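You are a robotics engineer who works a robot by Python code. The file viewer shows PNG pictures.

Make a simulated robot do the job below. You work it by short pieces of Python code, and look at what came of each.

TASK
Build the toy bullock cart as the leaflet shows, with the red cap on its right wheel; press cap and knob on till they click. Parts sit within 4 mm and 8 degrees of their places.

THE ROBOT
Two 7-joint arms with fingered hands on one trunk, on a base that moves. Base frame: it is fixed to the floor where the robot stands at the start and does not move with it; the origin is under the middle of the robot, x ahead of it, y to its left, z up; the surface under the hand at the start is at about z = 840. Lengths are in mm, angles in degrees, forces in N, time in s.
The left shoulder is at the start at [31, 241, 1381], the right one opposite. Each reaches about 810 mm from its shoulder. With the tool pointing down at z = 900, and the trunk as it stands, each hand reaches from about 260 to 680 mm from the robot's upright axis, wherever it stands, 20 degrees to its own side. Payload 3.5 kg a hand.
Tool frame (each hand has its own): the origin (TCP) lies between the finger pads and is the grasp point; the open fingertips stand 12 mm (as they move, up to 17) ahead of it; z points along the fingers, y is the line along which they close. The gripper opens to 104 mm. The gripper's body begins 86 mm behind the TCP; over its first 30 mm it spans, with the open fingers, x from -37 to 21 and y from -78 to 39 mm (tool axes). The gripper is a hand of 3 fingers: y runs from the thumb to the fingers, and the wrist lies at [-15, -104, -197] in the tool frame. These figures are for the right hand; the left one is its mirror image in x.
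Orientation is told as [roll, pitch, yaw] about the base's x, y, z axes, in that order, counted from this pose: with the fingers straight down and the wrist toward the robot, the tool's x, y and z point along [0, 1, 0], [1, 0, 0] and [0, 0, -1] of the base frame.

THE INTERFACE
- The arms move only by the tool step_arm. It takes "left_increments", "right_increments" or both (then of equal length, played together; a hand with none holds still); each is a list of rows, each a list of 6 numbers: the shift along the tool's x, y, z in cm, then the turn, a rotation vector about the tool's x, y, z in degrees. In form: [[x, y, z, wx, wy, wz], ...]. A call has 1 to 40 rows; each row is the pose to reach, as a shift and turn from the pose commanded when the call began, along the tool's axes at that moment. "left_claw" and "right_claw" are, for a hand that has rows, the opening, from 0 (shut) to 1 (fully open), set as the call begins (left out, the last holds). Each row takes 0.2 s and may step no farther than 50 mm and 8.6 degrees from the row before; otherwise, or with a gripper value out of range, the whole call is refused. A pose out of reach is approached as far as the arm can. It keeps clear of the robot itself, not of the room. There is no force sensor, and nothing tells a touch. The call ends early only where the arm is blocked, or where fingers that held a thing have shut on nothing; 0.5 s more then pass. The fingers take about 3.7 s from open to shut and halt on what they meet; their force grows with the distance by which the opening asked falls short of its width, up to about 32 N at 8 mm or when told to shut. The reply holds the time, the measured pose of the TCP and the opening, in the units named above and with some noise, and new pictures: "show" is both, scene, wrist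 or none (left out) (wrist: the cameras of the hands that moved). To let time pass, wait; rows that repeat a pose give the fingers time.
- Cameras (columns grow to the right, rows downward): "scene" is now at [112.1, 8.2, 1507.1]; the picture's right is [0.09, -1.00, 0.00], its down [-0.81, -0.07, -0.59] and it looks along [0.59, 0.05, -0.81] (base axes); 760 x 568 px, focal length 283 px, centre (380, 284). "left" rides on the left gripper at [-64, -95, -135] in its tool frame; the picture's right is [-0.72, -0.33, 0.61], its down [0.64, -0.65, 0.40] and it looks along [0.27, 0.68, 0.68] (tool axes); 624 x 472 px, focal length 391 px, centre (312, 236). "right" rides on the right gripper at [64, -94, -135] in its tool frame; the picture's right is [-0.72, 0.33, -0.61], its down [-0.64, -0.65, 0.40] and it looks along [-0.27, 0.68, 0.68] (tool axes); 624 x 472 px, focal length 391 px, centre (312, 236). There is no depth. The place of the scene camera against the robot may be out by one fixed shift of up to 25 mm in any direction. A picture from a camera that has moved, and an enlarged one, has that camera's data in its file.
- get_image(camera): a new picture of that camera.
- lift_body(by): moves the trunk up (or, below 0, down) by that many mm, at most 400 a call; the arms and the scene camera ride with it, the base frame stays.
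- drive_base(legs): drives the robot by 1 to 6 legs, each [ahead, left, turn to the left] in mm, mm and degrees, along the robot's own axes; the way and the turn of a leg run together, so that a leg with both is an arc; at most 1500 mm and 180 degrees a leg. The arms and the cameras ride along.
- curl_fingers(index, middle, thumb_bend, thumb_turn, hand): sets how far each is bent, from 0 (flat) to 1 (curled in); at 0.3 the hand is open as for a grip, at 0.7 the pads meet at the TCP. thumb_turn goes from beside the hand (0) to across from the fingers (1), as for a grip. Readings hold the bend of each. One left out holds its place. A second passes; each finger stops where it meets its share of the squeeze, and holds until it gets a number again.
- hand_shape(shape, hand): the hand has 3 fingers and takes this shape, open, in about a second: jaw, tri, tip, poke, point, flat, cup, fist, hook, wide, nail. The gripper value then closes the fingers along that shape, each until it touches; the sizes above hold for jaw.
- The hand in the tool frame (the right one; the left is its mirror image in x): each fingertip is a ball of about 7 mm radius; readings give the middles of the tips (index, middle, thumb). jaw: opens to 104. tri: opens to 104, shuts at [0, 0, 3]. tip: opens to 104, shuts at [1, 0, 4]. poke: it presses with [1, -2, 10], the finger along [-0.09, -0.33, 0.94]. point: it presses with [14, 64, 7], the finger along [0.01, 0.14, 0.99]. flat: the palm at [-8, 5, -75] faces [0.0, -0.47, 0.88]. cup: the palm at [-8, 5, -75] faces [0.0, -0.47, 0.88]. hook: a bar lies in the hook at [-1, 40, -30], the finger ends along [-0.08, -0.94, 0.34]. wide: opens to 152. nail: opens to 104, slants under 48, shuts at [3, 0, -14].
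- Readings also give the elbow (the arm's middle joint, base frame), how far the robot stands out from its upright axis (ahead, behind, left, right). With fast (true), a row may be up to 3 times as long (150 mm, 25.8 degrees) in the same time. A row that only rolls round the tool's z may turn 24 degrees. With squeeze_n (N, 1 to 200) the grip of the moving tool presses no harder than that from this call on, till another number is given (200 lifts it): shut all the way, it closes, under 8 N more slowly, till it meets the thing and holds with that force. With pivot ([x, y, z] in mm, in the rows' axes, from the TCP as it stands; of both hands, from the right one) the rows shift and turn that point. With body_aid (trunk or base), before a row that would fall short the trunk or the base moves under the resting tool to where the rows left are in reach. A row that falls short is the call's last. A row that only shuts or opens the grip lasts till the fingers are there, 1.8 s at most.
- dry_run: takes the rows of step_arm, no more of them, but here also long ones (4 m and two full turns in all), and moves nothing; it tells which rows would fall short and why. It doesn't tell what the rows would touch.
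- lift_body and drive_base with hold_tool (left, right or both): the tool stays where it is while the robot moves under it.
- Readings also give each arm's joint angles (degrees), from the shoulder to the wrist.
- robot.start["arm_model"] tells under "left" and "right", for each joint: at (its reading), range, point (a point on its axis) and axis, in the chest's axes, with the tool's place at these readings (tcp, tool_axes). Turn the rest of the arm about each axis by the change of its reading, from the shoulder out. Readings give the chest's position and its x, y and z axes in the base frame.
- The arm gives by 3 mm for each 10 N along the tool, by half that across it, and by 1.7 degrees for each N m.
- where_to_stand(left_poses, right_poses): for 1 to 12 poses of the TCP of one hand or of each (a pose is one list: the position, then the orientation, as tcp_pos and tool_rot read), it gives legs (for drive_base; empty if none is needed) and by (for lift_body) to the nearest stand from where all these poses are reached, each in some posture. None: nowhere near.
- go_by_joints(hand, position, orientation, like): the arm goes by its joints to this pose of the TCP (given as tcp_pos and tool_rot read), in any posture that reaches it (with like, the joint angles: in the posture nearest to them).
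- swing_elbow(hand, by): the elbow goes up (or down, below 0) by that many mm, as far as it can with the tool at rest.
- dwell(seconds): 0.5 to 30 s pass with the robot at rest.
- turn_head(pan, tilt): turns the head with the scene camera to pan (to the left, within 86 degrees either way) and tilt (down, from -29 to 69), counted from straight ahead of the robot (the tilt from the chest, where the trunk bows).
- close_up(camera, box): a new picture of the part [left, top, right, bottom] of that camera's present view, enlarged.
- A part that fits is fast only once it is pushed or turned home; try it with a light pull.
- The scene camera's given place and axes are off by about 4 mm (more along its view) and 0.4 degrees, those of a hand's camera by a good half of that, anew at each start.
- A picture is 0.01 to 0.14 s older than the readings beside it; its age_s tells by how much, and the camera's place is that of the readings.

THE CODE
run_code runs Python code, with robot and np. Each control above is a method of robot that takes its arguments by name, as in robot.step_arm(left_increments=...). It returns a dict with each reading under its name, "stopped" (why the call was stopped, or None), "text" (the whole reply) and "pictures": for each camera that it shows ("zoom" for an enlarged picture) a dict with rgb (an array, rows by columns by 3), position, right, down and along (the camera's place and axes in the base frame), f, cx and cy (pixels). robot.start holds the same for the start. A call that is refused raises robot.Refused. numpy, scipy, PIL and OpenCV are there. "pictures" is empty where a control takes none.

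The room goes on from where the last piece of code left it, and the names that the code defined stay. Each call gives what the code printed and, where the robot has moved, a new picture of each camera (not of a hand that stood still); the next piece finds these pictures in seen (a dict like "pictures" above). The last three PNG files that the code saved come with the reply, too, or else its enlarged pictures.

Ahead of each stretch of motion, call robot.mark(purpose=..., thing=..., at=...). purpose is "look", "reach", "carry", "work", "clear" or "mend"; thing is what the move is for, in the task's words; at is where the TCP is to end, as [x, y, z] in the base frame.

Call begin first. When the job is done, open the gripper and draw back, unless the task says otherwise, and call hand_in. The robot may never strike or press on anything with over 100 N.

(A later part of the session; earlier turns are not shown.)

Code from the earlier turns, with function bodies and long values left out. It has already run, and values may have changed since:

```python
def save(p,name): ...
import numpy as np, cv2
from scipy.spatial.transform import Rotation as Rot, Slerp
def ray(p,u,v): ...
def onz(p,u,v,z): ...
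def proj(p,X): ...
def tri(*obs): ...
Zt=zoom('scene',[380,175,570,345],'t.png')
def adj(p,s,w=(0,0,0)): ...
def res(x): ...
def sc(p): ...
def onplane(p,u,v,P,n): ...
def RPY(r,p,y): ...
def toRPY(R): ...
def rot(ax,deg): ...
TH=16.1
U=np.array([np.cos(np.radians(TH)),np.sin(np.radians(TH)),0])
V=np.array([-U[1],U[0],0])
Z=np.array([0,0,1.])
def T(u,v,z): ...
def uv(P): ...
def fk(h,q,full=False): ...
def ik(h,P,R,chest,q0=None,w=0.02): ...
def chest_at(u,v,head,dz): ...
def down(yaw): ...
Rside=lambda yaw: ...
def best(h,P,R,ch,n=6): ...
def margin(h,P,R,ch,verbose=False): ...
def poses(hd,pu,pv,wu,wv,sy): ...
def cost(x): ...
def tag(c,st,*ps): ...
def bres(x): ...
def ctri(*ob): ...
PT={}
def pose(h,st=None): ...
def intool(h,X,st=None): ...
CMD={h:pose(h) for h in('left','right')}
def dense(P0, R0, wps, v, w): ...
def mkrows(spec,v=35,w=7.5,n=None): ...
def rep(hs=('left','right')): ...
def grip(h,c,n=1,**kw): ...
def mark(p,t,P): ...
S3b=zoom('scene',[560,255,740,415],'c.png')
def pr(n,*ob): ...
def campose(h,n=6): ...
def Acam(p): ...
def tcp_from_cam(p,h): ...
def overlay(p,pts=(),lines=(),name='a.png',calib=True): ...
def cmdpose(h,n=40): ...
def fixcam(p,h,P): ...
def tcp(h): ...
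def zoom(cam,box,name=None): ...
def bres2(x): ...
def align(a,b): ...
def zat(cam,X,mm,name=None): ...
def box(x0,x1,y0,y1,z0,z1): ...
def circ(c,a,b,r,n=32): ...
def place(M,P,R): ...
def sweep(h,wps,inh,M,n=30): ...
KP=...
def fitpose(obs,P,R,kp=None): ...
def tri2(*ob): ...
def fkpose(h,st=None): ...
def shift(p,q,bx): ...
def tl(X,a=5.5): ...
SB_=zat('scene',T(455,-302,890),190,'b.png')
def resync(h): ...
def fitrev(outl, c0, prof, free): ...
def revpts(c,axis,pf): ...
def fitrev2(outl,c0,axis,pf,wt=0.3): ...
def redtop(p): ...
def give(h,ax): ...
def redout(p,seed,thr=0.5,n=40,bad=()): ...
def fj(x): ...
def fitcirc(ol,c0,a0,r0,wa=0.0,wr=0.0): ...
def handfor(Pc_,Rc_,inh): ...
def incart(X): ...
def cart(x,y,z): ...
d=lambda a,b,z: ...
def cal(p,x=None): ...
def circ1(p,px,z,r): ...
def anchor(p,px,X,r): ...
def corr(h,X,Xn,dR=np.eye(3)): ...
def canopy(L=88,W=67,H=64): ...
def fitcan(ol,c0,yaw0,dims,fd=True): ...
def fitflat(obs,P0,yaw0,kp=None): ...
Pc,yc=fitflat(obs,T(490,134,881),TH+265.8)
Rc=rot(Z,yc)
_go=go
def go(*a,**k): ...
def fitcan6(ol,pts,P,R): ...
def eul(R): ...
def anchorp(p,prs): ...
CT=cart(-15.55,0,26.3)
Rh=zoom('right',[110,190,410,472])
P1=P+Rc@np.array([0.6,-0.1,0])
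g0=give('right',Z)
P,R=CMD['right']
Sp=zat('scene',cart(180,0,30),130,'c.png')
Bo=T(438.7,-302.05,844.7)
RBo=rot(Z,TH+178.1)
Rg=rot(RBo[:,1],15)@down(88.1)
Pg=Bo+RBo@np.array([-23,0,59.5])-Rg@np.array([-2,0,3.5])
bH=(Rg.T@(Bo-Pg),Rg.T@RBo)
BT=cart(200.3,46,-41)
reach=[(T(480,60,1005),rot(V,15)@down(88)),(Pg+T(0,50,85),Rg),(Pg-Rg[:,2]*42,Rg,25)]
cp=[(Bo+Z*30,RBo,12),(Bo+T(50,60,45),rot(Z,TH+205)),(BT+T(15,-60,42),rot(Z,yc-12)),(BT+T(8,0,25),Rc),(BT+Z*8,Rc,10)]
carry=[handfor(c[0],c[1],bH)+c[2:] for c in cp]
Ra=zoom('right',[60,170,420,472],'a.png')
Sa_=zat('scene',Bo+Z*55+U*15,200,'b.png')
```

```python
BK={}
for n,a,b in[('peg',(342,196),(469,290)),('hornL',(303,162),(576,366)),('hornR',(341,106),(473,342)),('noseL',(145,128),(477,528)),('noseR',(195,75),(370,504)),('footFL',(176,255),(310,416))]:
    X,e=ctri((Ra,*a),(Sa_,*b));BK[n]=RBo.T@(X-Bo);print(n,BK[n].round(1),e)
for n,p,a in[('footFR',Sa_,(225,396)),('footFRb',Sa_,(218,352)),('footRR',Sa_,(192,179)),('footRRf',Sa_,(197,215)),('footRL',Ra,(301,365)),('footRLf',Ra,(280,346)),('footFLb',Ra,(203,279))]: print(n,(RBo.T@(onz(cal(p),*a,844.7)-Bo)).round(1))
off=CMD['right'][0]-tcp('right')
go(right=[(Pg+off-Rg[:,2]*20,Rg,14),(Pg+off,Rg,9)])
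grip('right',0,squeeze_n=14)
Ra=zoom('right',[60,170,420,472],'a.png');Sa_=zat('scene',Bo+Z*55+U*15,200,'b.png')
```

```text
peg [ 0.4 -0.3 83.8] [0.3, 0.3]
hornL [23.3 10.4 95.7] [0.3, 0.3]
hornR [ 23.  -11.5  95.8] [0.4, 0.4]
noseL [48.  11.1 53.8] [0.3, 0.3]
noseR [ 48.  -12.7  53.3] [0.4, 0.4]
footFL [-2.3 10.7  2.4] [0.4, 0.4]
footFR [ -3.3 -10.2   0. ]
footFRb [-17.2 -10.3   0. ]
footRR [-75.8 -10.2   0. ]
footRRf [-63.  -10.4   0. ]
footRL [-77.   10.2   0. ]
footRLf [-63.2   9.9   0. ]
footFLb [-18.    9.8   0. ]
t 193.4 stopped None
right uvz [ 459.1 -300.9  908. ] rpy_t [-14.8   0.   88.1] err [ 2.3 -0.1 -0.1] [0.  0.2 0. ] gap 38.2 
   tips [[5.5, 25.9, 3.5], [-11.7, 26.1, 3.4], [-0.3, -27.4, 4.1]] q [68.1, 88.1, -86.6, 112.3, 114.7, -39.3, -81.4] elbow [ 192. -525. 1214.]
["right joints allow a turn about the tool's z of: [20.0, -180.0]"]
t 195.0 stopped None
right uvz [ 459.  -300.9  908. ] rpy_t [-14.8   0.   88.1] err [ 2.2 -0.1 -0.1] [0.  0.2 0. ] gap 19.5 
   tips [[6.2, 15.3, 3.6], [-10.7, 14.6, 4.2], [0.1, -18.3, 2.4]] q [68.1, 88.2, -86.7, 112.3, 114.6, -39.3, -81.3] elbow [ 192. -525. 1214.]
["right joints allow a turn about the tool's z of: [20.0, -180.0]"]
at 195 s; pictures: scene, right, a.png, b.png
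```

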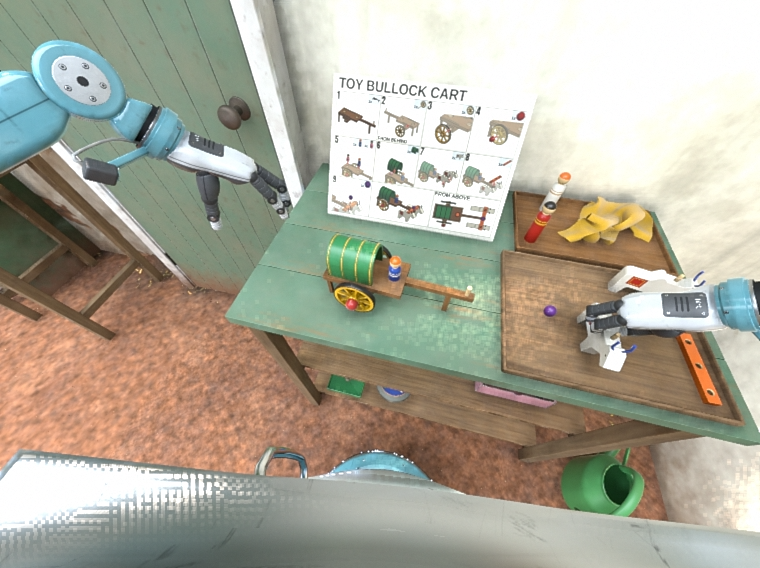

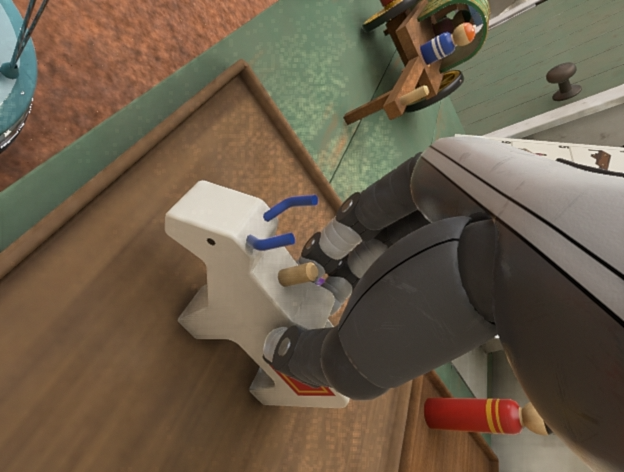

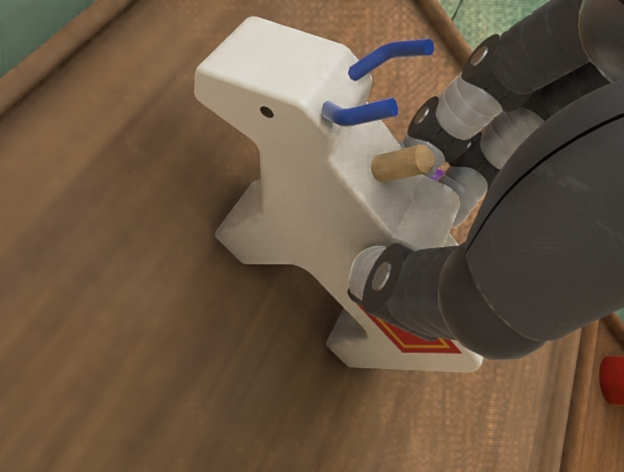

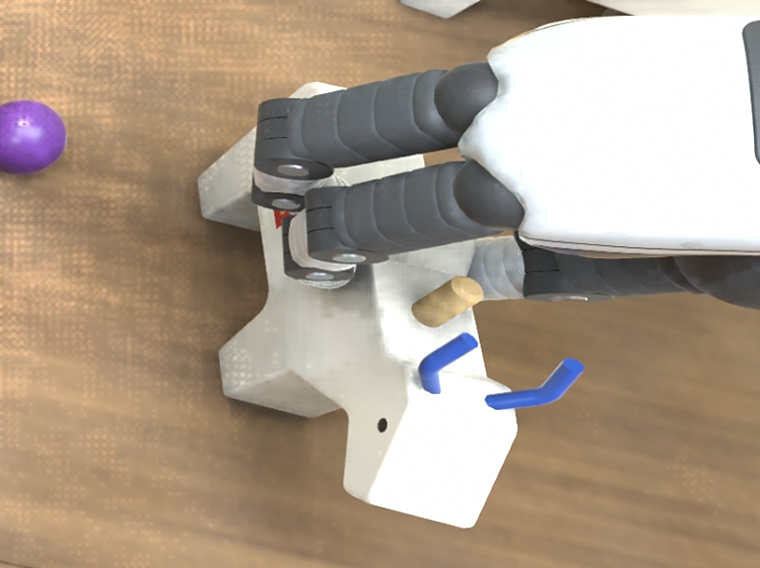

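```python
RaG=Ra;P,R=tcp('right'),CMD['right'][1];bH=(R.T@(Bo-P),R.T@rot(Z,TH+177))
carry=[handfor(c[0],c[1],bH)+c[2:] for c in cp];carry[0]=(CMD['right'][0]+Z*30,R,12)
mark('carry','bullock',handfor(BT,Rc,bH)[0])
go(right=carry,v=30,w=6.5)
Ra=zoom('right',[60,170,420,472],'a.png');Sa_=zat('scene',BT+Z*55+V*15-U*15,200,'b.png');Rb=zat('right',cart(200,20,40),140,'c.png')
```

```text
t 199.3 stopped None
right uvz [519.8 -51.2 910. ] rpy_t [-15.3   0.1 176.9] err [ 0.1  0.3 -0.9] [ 0.3 -0.1  0.1] gap 18.9 
   tips [[5.4, 15.0, 2.3], [-10.7, 14.6, 4.2], [-1.4, -18.1, 2.8]] q [82.3, 19.8, -89.6, 56.1, 117.6, -95.6, -138.8] elbow [ 411. -268. 1160.]
["right joints allow a turn about the tool's z of: [100.0, -50.0]"]
at 199 s; pictures: scene, right, a.png, b.png, c.png
```

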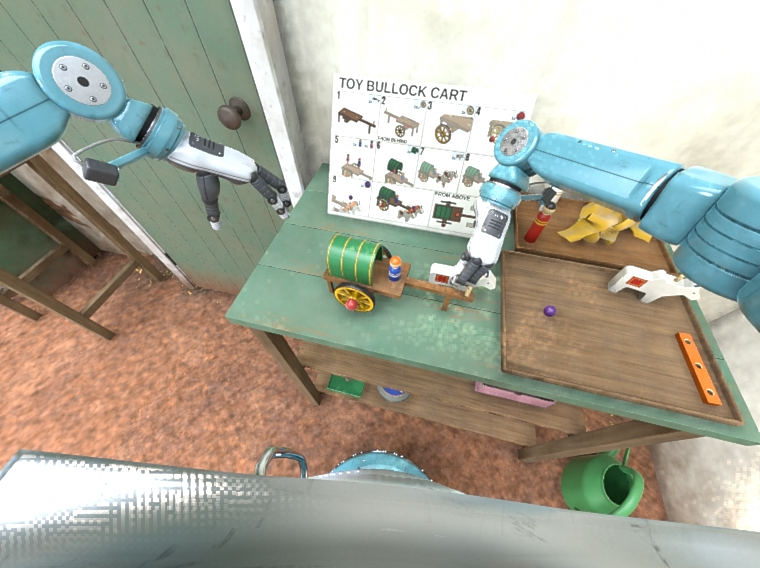

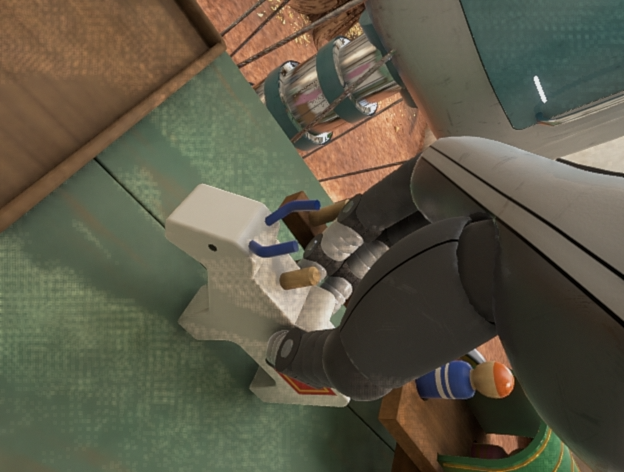

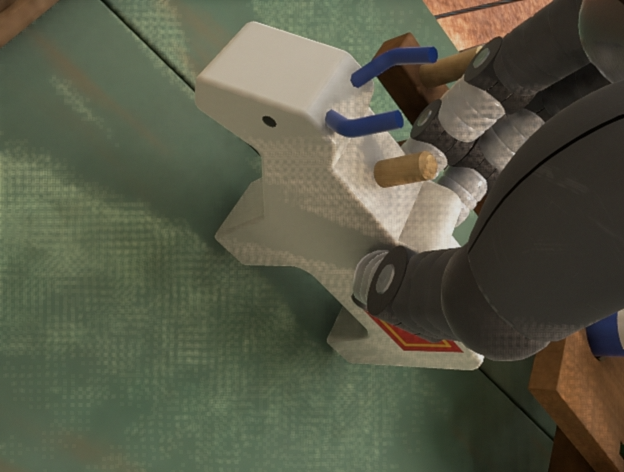

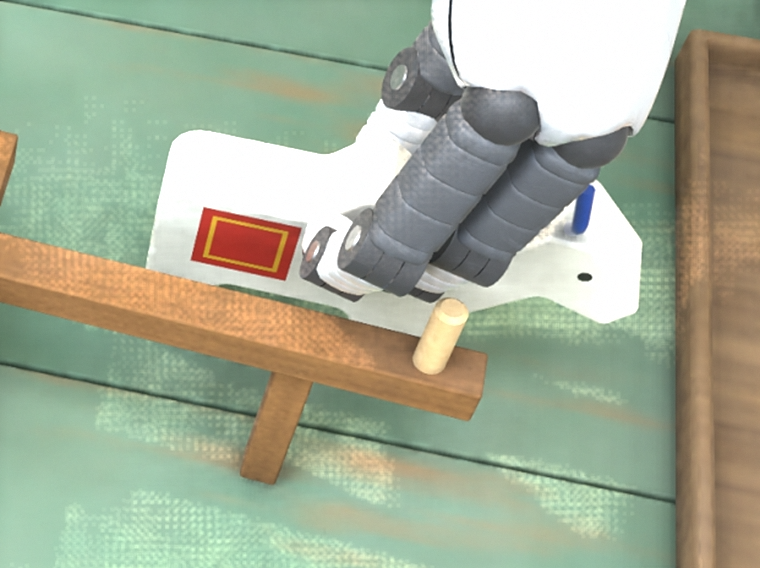

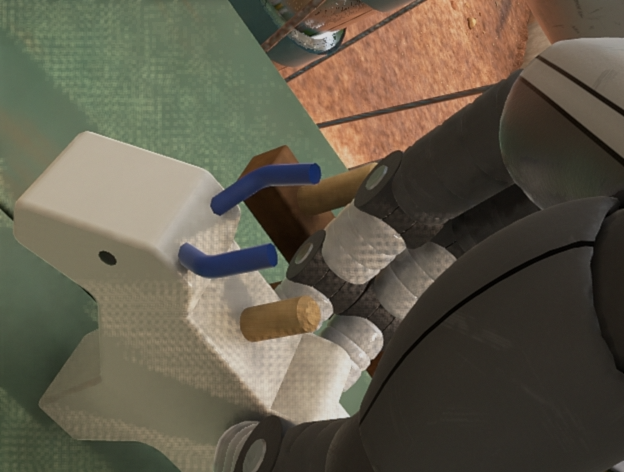

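```python
def onside(p,u,v,O,Rr,y): return Rr.T@(onplane(cal(p),u,v,O+Rr[:,1]*y,Rr[:,1])-O)
BK=dict(peg=[0,0,83.5],hornL=[23,11,95.6],hornR=[23,-11,95.6],noseL=[47.8,11.9,53.5],noseR=[47.8,-11.9,53.5],footFL=[-2.7,10.6,1.2],footRL=[-76.5,10.6,1])
for n,a in dict(eyeR=(414,424),pRT=(334,84),pFT=(350,171),pFB=(294,210),pRB=(279,131)).items(): BK[n]=onside(SB_,*a,Bo,RBo,-12.1);print(n,BK[n])
BK['eyeL']=BK['eyeR']*[1,-1,1]
PEG=0.5*(onz(cal(Sp),523,249,930.3)+onz(cal(Sp),492,321,907.3));PEG[2]=930.3
pRt=onz(cal(Sp),566,378,907.3);pLt=onz(cal(Sp),577,313,907.3);print(incart(pRt),incart(pLt),incart(PEG))
anchorp(Sa_,[(PEG,452,310),(pRt,479,398),(pLt,487,354)])
anchorp(Ra,[(pRt,411,32),(cart(*KP['dFLt']),557,391),(cart(*KP['dFLb']),528,385)])
Pn,Rn=fitpose([('peg',Ra,429,166),('hornL',Ra,401,119),('hornR',Ra,434,54),('noseL',Ra,196,79),('noseR',Ra,250,21),('footFL',Ra,215,237),('footRL',Ra,348,364),('eyeL',Ra,269,121),('hornR',Sa_,586,191),('eyeR',Sa_,585,277),('pRT',Sa_,204,208),('pFT',Sa_,301,227),('pFB',Sa_,286,280),('pRB',Sa_,191,261)],BT+Z*8,Rc,BK)
print(incart(Pn),Rot.from_matrix(Rc.T@Rn).as_rotvec(degrees=True),'peg rel',Rc.T@(Pn+Rn@np.array(BK['peg'])-PEG))
```

```text
eyeR [ 31.71 -12.1   63.3 ]
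pRT [-64.51 -12.1   59.48]
pFT [-38.5  -12.1   59.01]
pFB [-39.39 -12.1   36.05]
pRB [-64.01 -12.1   35.7 ]
[213.24  -6.86  26.3 ] [213.52   7.02  26.3 ] [199.49   0.4   49.3 ]
scene bias [-0.1  0.1  0.5] [0.3, 0.2, 0.1]
right bias [-0.1 -0.8 -0.9] [0.7, 0.8, 0.8]
res [0.1 0.  0.2 0.1 0.3 0.5 0.4 0.4 0.2 0.7 0.3 0.9 0.5 0.8]
[202.81  47.01 -34.2 ] [ 0.28 -1.1   1.15] peg rel [ 1.72 46.19 -0.01]
at 199 s; pictures: none, as the robot has not moved
```

```python
BT=np.r_[(PEG+Rc[:,1]*46)[:2],840.0]
P1,R1=corr('right',Pn,BT,Rc@Rn.T)
go(right=[(P1+Z*4,R1,4),(P1-Z*0.2,R1,2.5)])
Ra=zoom('right',[60,170,420,472],'a.png');Sa_=zat('scene',cart(200.3,46,-41)+Z*55+V*15-U*15,200,'b.png')
```

```text
t 200.3 stopped None
right uvz [522.1 -48.5 904.9] rpy_t [-16.2  -0.3 175.9] err [2.2 0.9 0.6] [0.1 0.  0.2] gap 19.0 
   tips [[5.4, 15.0, 2.3], [-10.7, 14.6, 4.2], [-1.4, -18.1, 2.8]] q [81.4, 19.9, -89.0, 55.5, 117.8, -94.8, -139.2] elbow [ 410. -266. 1156.]
["right joints allow a turn about the tool's z of: [100.0, -50.0]"]
at 200 s; pictures: scene, right, a.png, b.png
```

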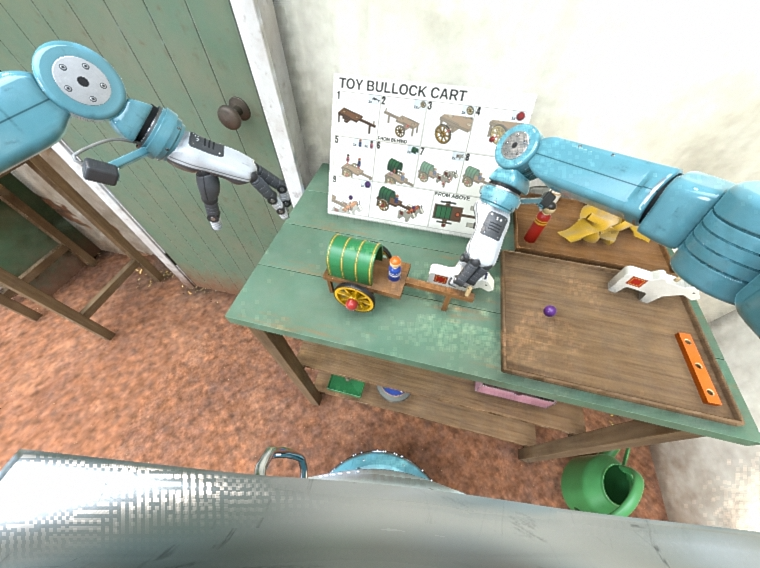

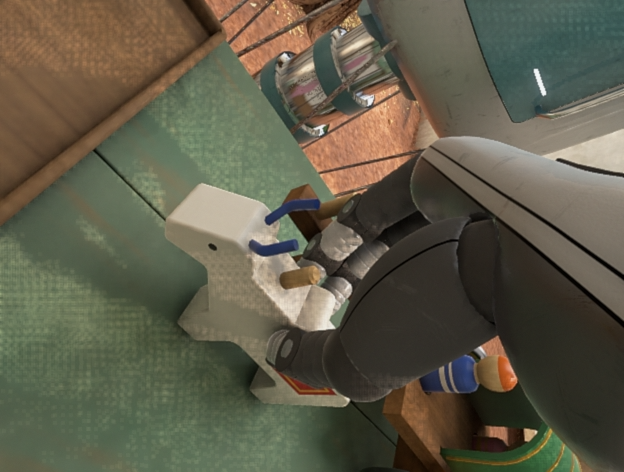

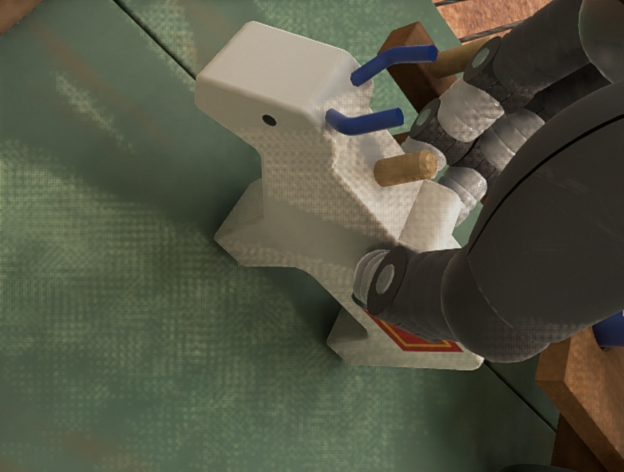

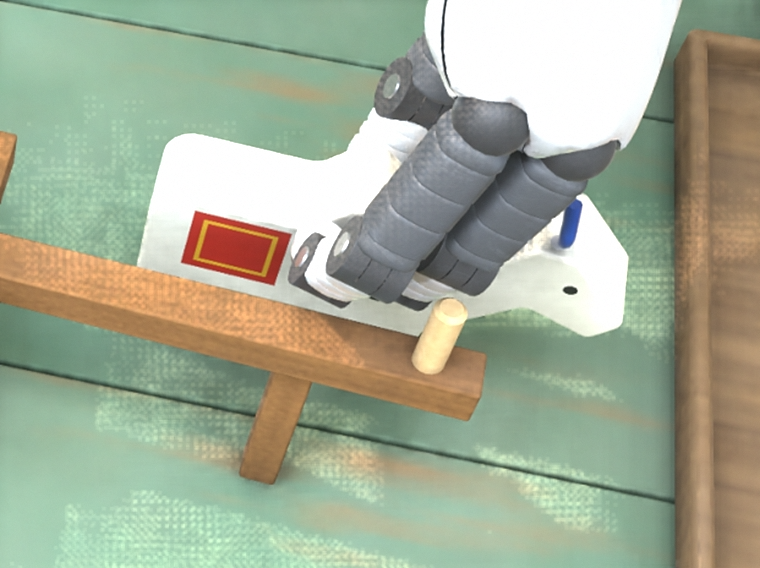

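```python
anchorp(Sa_,[(PEG,451,310),(pRt,478,398),(pLt,486,354)])
anchorp(Ra,[(pRt,418,21),(cart(*KP['dFLt']),566,381),(cart(*KP['dFLb']),535,375)])
Pn,Rn=fitpose([('peg',Ra,429,164),('hornL',Ra,401,117),('hornR',Ra,434,52),('noseL',Ra,196,78),('noseR',Ra,250,20),('footFL',Ra,214,237),('footRL',Ra,348,364),('eyeL',Ra,269,120),('hornR',Sa_,574,205),('eyeR',Sa_,570,290),('pRT',Sa_,196,211),('pFT',Sa_,292,233),('pFB',Sa_,275,286),('pRB',Sa_,181,263)],BT,Rc,BK)
print(incart(Pn),Rot.from_matrix(Rc.T@Rn).as_rotvec(degrees=True),'peg rel',Rc.T@(Pn+Rn@np.array(BK['peg'])-PEG),'origin rel',Rc.T@(Pn-BT))
SA=zat('scene',T(595,-430,890),190,'a.png')
Ao,ya=fitflat([('peg',S3b,497,75),('hornL',S3b,570,60),('hornR',S3b,577,93),('eyeR',S3b,539,135),('pRT',S3b,326,75),('pFT',S3b,376,90),('pFB',S3b,340,115),('pRB',S3b,293,99),('peg',Zt,446,205),('pRT',Zt,363,234),('pFT',Zt,393,236),('pFB',Zt,385,254),('pRB',Zt,356,253)],T(594,-447,844.7),TH+265,BK);print(uv(Ao),ya-TH)
```

```text
scene bias [-0.2 -0.1  0.6] [0.3, 0.2, 0.1]
right bias [ 0.6 -1.3  0. ] [0.1, 0.9, 0.9]
res [0.1 0.1 0.2 0.1 0.2 0.4 0.3 0.3 0.3 0.5 0.1 0.7 0.7 0.8]
[200.26  47.48 -39.53] [0.39 0.02 0.12] peg rel [ 0.8  46.51 -5.33] origin rel [0.77 1.08 1.47]
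res [0.8 0.1 0.8 0.5 1.1 1.  1.4 0.5 0.8 0.5 0.4 0.5 0.2]
[ 592.34 -445.59  844.7 ] 256.7865742335945
at 200 s; pictures: a.png
```

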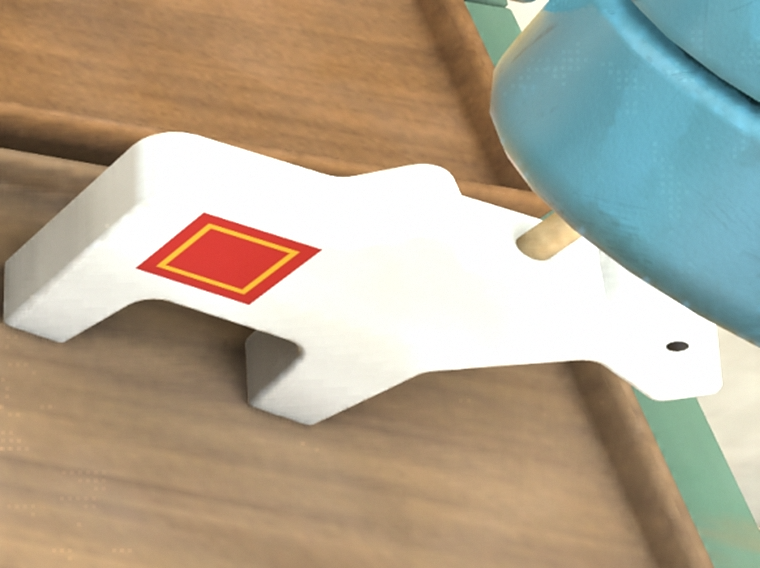

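```python
P,R=CMD['right'];go(right=[(P+Rc@np.array([-0.7,-0.6,-1.2]),R,2)])
P,R=CMD['right'];mark('clear','bullock',P+Z*55)
grip('right',0.29)
go(right=[(P+Z*20,R,10),(P+Z*58,R,20)])
resync('right');Rb=zat('right',PEG+U*23,150,'a.png');Sb_=zat('scene',PEG+U*23,150,'b.png')
RAo=rot(Z,ya);Rg=rot(RAo[:,1],25)@down(ya-TH-270);print(uv(Rg[:,2]))
Pg=Ao+RAo@np.array([-22,0,58])-Rg@np.array([-2,0,3.5]);bH=(Rg.T@(Ao-Pg),Rg.T@RAo)
AT=np.r_[(PEG-Rc[:,1]*46)[:2],840.0]
reach=[(T(535,-170,990),down(115)),(T(565,-320,995),rot(U,12)@down(45)),(Pg+Z*80,Rg),(Pg+Z*45,Rg,25)]
cp=[(Ao+Z*30,RAo,12),(Ao+T(-50,100,48),rot(Z,ya+3)),(AT+T(8,-130,45),Rc),(AT+T(-8,-40,30),Rc),(AT+T(-4,0,16),Rc,20),(AT+Z*8,Rc,10)]
carry=[handfor(c[0],c[1],bH)+c[2:] for c in cp]
go(right=reach+[(Pg,Rg)]+carry+[handfor(AT,Rc,bH)],v=60,w=10,dry=True);
```

```text
t 200.8 stopped None
right uvz [521.1 -48.1 902.5] rpy_t [-16.1  -0.3 175.9] err [ 1.7  0.5 -0.6] [0.  0.  0.2] gap 18.9 
   tips [[5.4, 15.0, 2.3], [-10.7, 14.6, 4.2], [-0.2, -17.6, 3.5]] q [81.2, 19.6, -89.0, 55.3, 117.6, -94.7, -139.2] elbow [ 408. -267. 1155.]
["right joints allow a turn about the tool's z of: [100.0, -50.0]"]
t 202.0 stopped None
right uvz [521.2 -48.1 903. ] rpy_t [-16.1  -0.3 175.9] err [ 1.8  0.5 -0.1] [0.  0.  0.2] gap 28.1 
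   tips [[5.3, 19.8, 3.1], [-11.0, 21.7, 4.2], [-0.6, -23.4, 2.4]] q [81.3, 19.7, -89.0, 55.3, 117.7, -94.7, -139.2] elbow [ 408. -267. 1155.]
["right joints allow a turn about the tool's z of: [100.0, -50.0]"]
t 203.5 stopped None
right uvz [520.3 -49.3 961.8] rpy_t [-16.1  -0.3 175.9] err [ 0.9 -0.7  0.7] [0.  0.  0.2] gap 29.9 
   tips [[6.6, 21.5, 3.9], [-11.0, 21.7, 4.2], [-0.6, -23.4, 2.4]] q [86.6, 22.3, -87.6, 61.1, 120.8, -97.9, -133.6] elbow [ 413. -279. 1185.]
["right joints allow a turn about the tool's z of: [100.0, -60.0]"]
[ 0.1   0.41 -0.91]
35 rows: right hand would fall short: row 20 (row 20: the arm is stretched; short by 16.0 mm and 275.0 degrees; another posture of the arm reaches the last pose; with body_aid the robot looks for a place from which the rows are in reach)
right fingertips at the last pose, as now bent (base frame): [[445.0, 93.0, 902.0], [448.0, 77.0, 895.0], [402.0, 78.0, 900.0]]
at 204 s; pictures: scene, right, a.png, b.png
```

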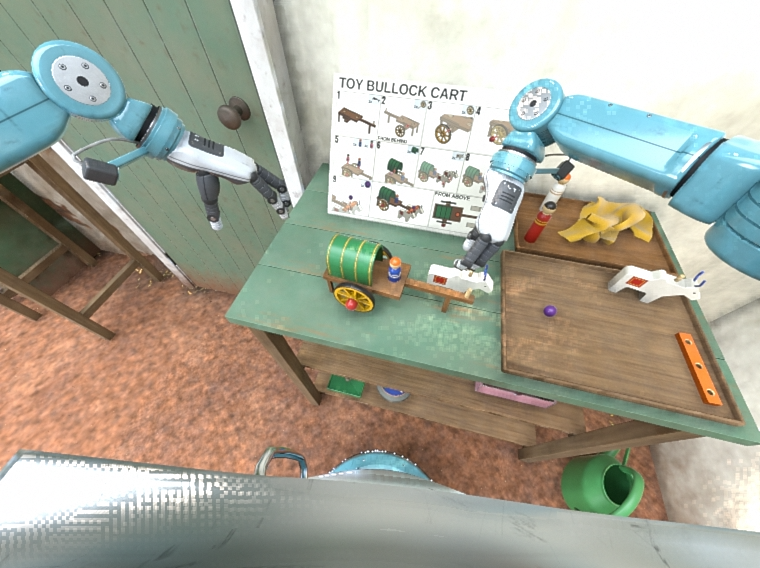

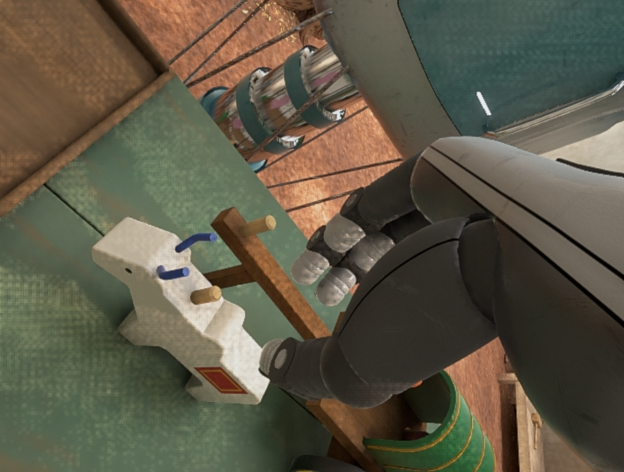

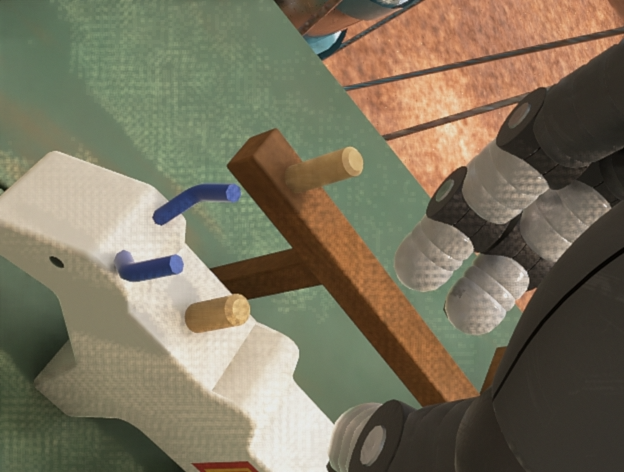

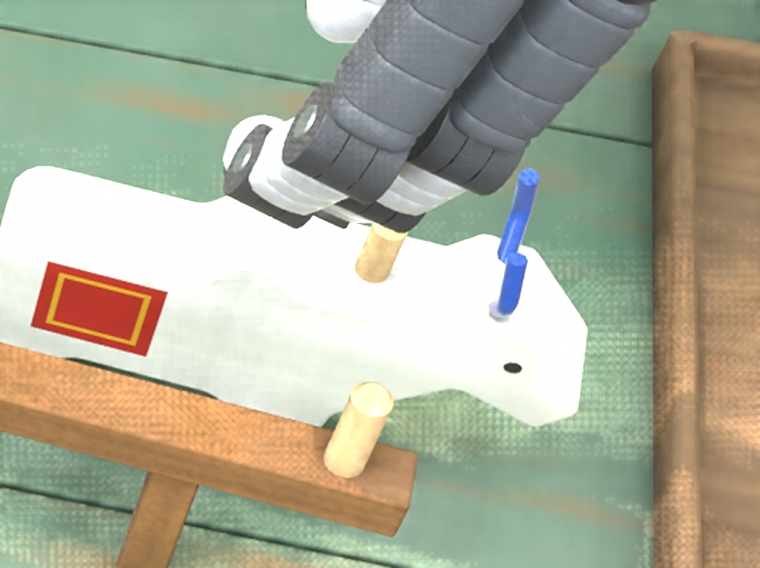

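```python
anchorp(Sb_,[(PEG,372,398),(pRt,407,510),(pLt,417,455)]);anchorp(Rb,[(PEG,352,162),(pRt,274,127),(pLt,247,164)])
a=pr('B peg base',(Rb,198,318),(Sb_,373,266));b=pr('pole peg base',(Rb,297,180),(Sb_,345,459));print(Rc.T@(a-b))
_mk=mkrows
def mkrows(spec,v=35,w=7.5,n=None):
    out,ends=_mk(spec,v,w,n)
    for rows in out.values():
        prev=np.zeros(3)
        for r in rows:
            x=np.array(r[3:]);a=np.linalg.norm(x)
            if a>90:
                y=x*(a-360)/a
                if np.linalg.norm(y-prev)<np.linalg.norm(x-prev): x=y
            r[3:]=[float(t) for t in x];prev=x
    return out,ends
go(right=reach+[(Pg,Rg)]+carry+[handfor(AT,Rc,bH)],v=60,w=10,dry=True);
rows,_=mkrows({'right':reach},35,7.2);print(np.linalg.norm(np.diff(np.array(rows['right_increments'])[:,3:],axis=0),axis=1).max())
```

```text
scene bias [3.4 0.3 2.3] [0.1, 0.0, 0.2]
right bias [ 1.6  0.5 -2.4] [0.5, 0.6, 1.0]
B peg base base [523.2  78.  909.2] uvz [524.4 -70.1 909.2] [0.6, 0.6]
pole peg base base [474.2  67.7 909.4] uvz [474.4 -66.5 909.4] [0.0, 0.0]
[-0.05 50.14 -0.22]
35 rows: every row is in reach
right fingertips at the last pose, as now bent (base frame): [[445.0, 93.0, 902.0], [448.0, 77.0, 895.0], [402.0, 78.0, 900.0]]
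7.271254129087228
at 204 s; pictures: scene
```

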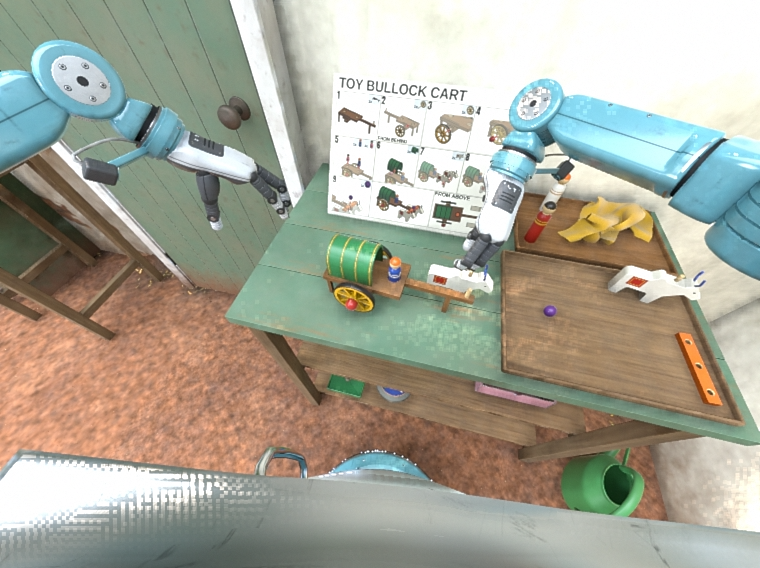

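```python
import inspect
print(KP); print(BK); print(PT.keys() if isinstance(PT,dict) else PT)
print(uv(PEG),uv(Pc),yc)
p=zat('scene',PEG,110,'a.png')
q=robot.get_image(camera='right')['pictures']['right']
from PIL import Image
Image.fromarray(q['rgb']).resize((1248,944)).save('b.png')
s=robot.get_image(camera='scene')['pictures']['scene']
Image.fromarray(s['rgb']).resize((1520,1136)).save('c.png')
```

```text
{'fh': [62.5, 0, 26.3], 'rh': [-39.6, 0, 26.3], 'dFLt': [85.5, 39.3, 26.3], 'dFRt': [85.5, -39.3, 26.3], 'dFRb': [85.5, -39.3, 15.3], 'dFLb': [85.5, 39.3, 15.3], 'dRRt': [-70, -39.3, 26.3], 'dRRb': [-70, -39.3, 15.3], 'dRLt': [-70, 39.3, 26.3], 'dRLb': [-70, 39.3, 15.3], 'holeR': [0, -45.5, 0], 'holeL': [0, 45.5, 0], 'bFR': [12.8, -45.5, -11.5], 'bRR': [-12.8, -45.5, -11.5], 'bFL': [12.8, 45.5, -11.5], 'bRL': [-12.8, 45.5, -11.5], 'peg': [200.3, 0, 49.3], 'pegbase': [200.3, 0, 26.3]}
{'peg': [0, 0, 83.5], 'hornL': [23, 11, 95.6], 'hornR': [23, -11, 95.6], 'noseL': [47.8, 11.9, 53.5], 'noseR': [47.8, -11.9, 53.5], 'footFL': [-2.7, 10.6, 1.2], 'footRL': [-76.5, 10.6, 1], 'eyeR': array([ 31.71, -12.1 ,  63.3 ]), 'pRT': array([-64.51, -12.1 ,  59.48]), 'pFT': array([-38.5 , -12.1 ,  59.01]), 'pFB': array([-39.39, -12.1 ,  36.05]), 'pRB': array([-64.01, -12.1 ,  35.7 ]), 'eyeL': array([31.71, 12.1 , 63.3 ])}
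dict_keys(['purple', 'bluehead', 'pinkhead', 'redhead', 'whitehead', 'leafcorner', 'leafknob', 'axletop', 'axlebase', 'clothtip', 'red', 'wheel2', 'peg', 'pegB', 'fh', 'rh', 'hole', 'dFRb', 'dFL', 'blkFb', 'blkRb', 'footFR', 'footRR', 'poleRb', 'poleLt', 'leafcap', 'y1', 'y2', 'y3', 'cap', 'pegA', 'top2', 'base2'])
[474.79 -66.33 930.3 ] [489.28 132.64 881.  ] 281.82172189221285
at 204 s; pictures: a.png, b.png, c.png
```

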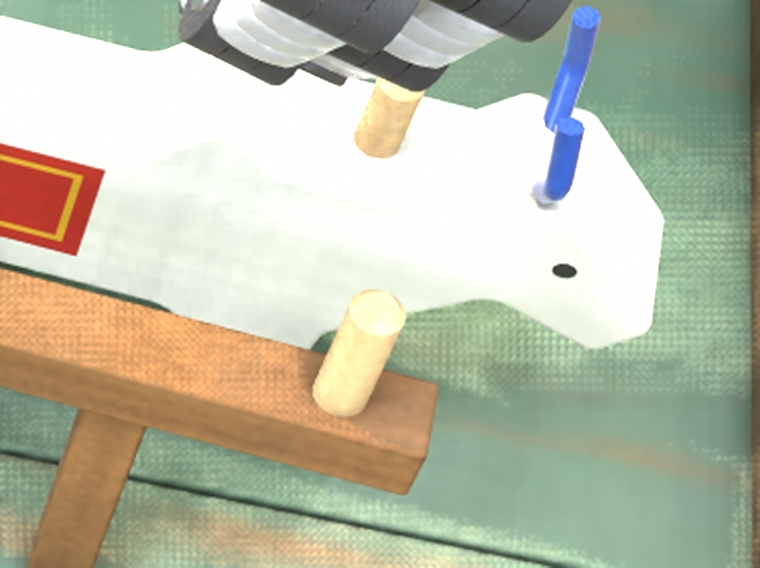

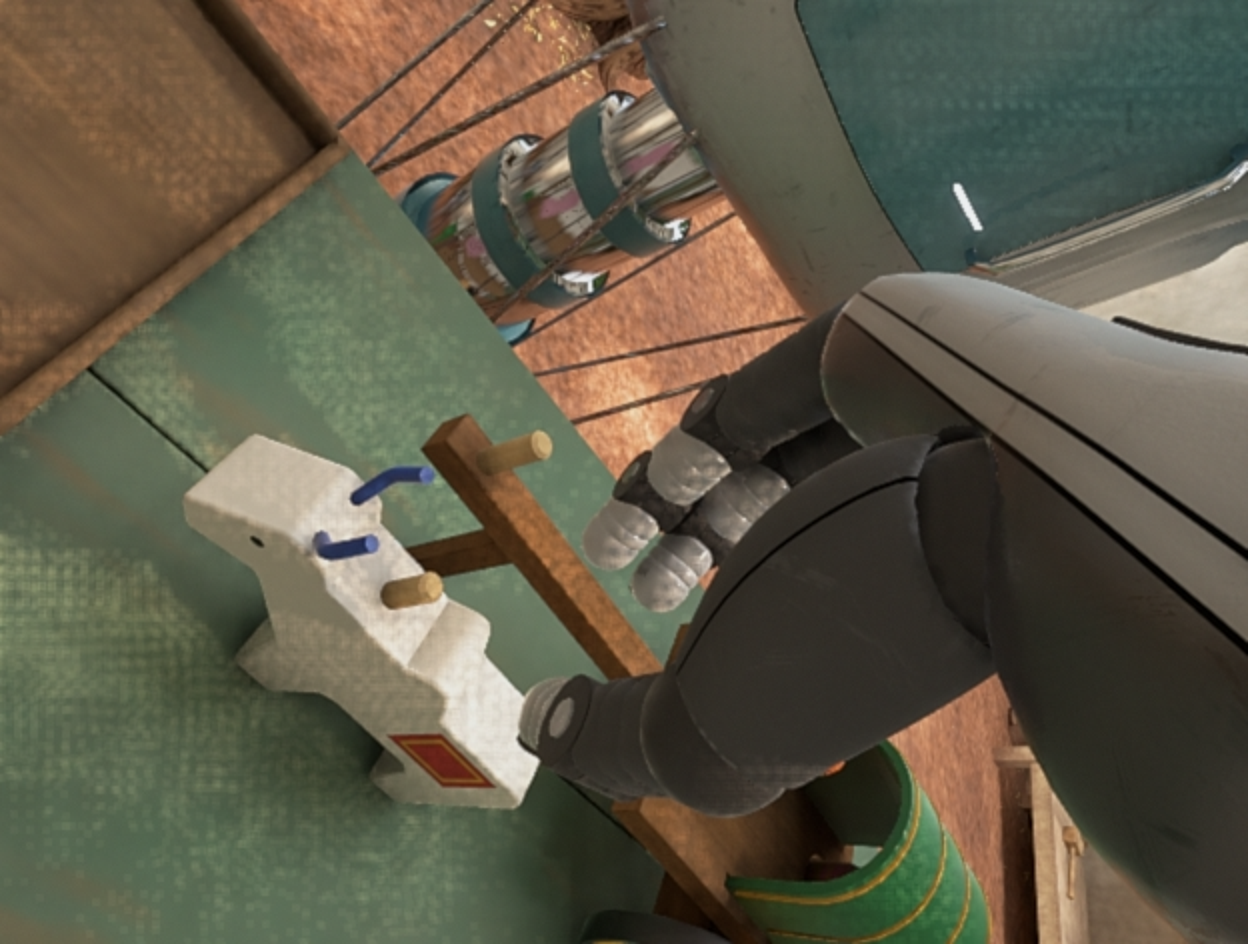

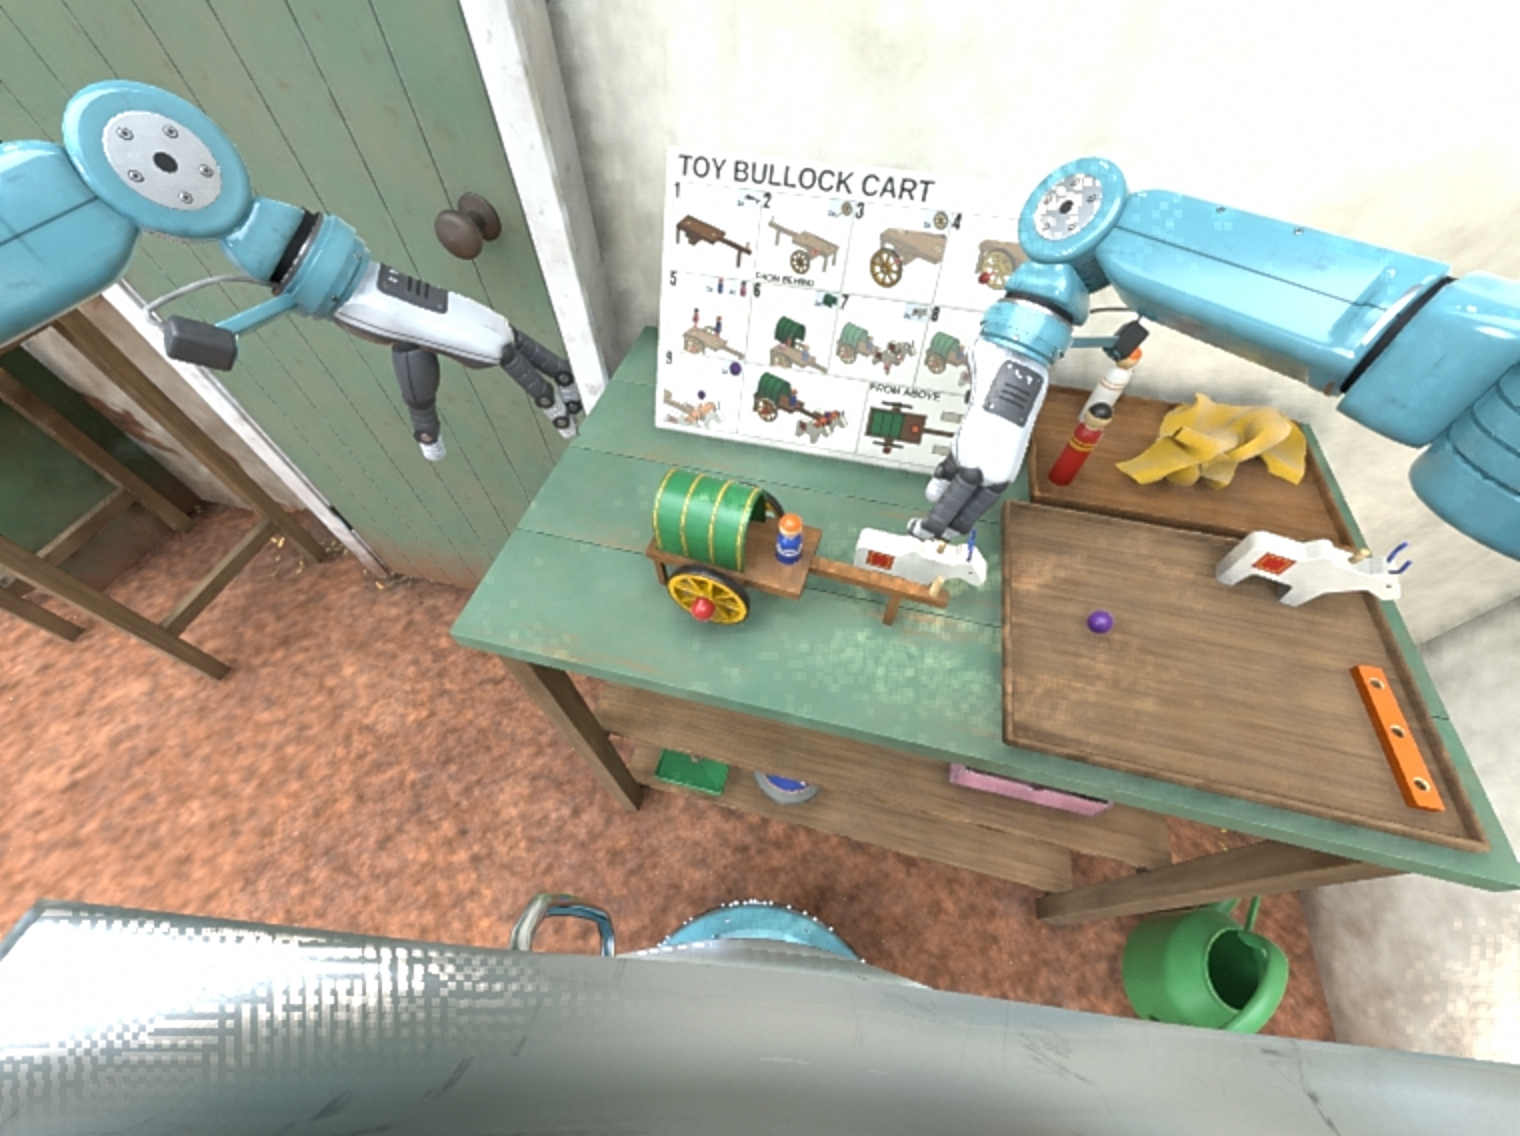

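```python
ps=p
pr1=zoom('right',[140,195,300,316],'a.png')
ps2=zat('scene',cart(60,0,26),330,'b.png')
pl=zat('left',cart(0,0,26),260,'c.png')
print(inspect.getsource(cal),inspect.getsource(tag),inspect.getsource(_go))
rep()
```

```text
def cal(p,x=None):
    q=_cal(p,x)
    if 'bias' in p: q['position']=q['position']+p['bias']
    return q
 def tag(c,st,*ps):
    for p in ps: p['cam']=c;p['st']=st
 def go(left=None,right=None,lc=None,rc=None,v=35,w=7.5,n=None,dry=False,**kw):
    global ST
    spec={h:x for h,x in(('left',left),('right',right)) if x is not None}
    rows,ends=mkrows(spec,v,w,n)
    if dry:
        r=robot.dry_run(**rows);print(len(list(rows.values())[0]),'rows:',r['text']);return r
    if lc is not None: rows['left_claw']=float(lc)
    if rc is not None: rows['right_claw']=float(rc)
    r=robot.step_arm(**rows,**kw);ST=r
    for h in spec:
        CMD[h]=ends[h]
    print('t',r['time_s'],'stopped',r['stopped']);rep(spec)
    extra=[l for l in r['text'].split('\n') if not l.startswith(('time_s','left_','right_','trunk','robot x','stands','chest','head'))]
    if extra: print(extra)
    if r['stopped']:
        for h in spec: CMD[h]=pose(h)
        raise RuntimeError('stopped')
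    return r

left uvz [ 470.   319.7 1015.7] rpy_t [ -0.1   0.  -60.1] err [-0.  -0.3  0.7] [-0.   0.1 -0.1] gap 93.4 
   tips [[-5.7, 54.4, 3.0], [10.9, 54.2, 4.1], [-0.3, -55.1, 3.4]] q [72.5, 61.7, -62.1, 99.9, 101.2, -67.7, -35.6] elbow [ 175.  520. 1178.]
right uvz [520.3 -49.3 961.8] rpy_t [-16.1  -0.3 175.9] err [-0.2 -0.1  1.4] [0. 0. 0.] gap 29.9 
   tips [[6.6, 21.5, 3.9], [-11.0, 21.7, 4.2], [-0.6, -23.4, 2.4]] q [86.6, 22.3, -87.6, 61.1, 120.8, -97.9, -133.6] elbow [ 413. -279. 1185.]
at 204 s; pictures: a.png, b.png, c.png
```

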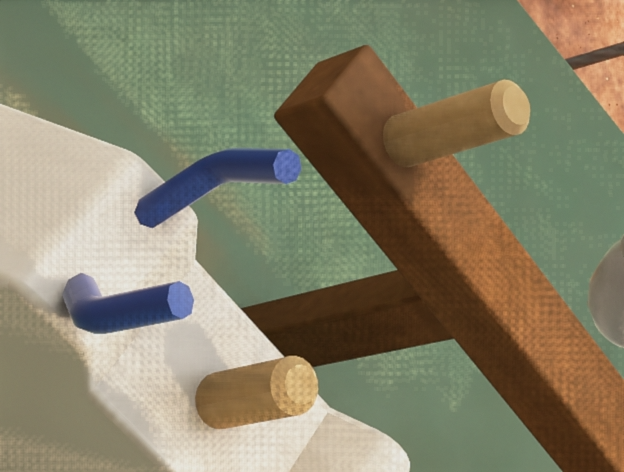

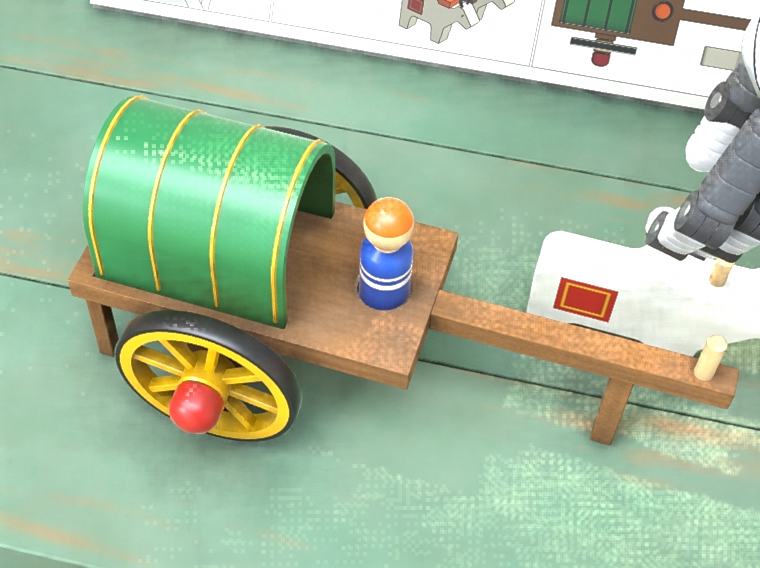

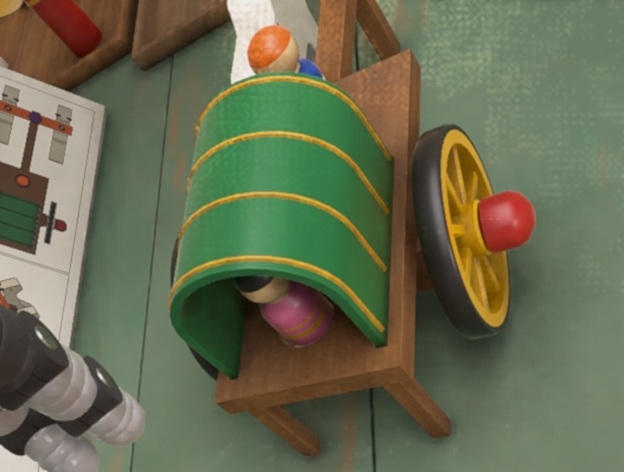

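```python
KP['peg']=[199.5,0,49.3]
a=pr('polepeg',(ps,377,312),(pr1,510,107))
hR=pr('hornR',(ps,569,127),(pr1,287,166))
hL=pr('hornL',(ps,586,17),(pr1,181,300))
c1=pr('pole corner L',(ps,437,384),(pr1,325,95))
c2=pr('pole corner R',(ps,424,459),(pr1,367,45))
for nm,pp,u,v,z in (('pegS',ps,377,312,930.3),('pegR',pr1,510,107,930.3),('BpegR',pr1,297,385,923.5),('hornR S',ps,569,127,935.6),('hornL S',ps,586,17,935.6),('hornR R',pr1,287,166,935.6),('hornL R',pr1,181,300,935.6),('Bbase S',ps,380,136,909)):
    print(nm,uv(onz(cal(pp),u,v,z)).round(1))
Pn,yn=fitflat([('dFLt',ps2,458,233),('dFRt',ps2,409,373),('dFRb',ps2,408,389),('dRRt',ps2,69,281),('peg',ps2,716,343),('peg',ps,377,312)],Pc,yc)
print(uv(Pn),yn-TH, uv(Pn+rot(Z,yn)@np.array(KP['peg'])))
Pn2,yn2=fitflat([('dFRt',pl,412,49),('dRRt',pl,413,365),('dRLt',pl,216,403)],Pc,yc)
print(uv(Pn2),yn2-TH)
```

```text
polepeg base [469.8  67.  930.1] uvz [470.  -65.9 930.1] [0.3, 0.3]
hornR base [512.6  53.  934.1] uvz [507.2 -91.2 934.1] [0.3, 0.3]
hornL base [534.1  57.1 934.4] uvz [529.  -93.3 934.4] [0.3, 0.3]
pole corner L base [478.6  54.6 908.5] uvz [474.9 -80.2 908.5] [0.2, 0.2]
pole corner R base [465.6  52.3 907.6] uvz [461.8 -78.8 907.6] [0.5, 0.5]
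pegS [469.6 -66.2 930.3]
pegR [470.2 -65.7 930.3]
BpegR [520.9 -69.8 923.5]
hornR S [505.7 -91.  935.6]
hornL S [527.7 -93.2 935.6]
hornR R [508.4 -91.6 935.6]
hornL R [529.8 -93.5 935.6]
Bbase S [519.7 -69.8 909. ]
res [0.8 1.  0.3 1.4 0.5 0.5]
[488.57 132.8  881.  ] 264.6704816960843 [470.04 -65.84 930.3 ]
res [0.5 1.8 2. ]
[486.07 135.35 881.  ] 265.1511599957922
at 204 s; pictures: none, as the robot has not moved
```

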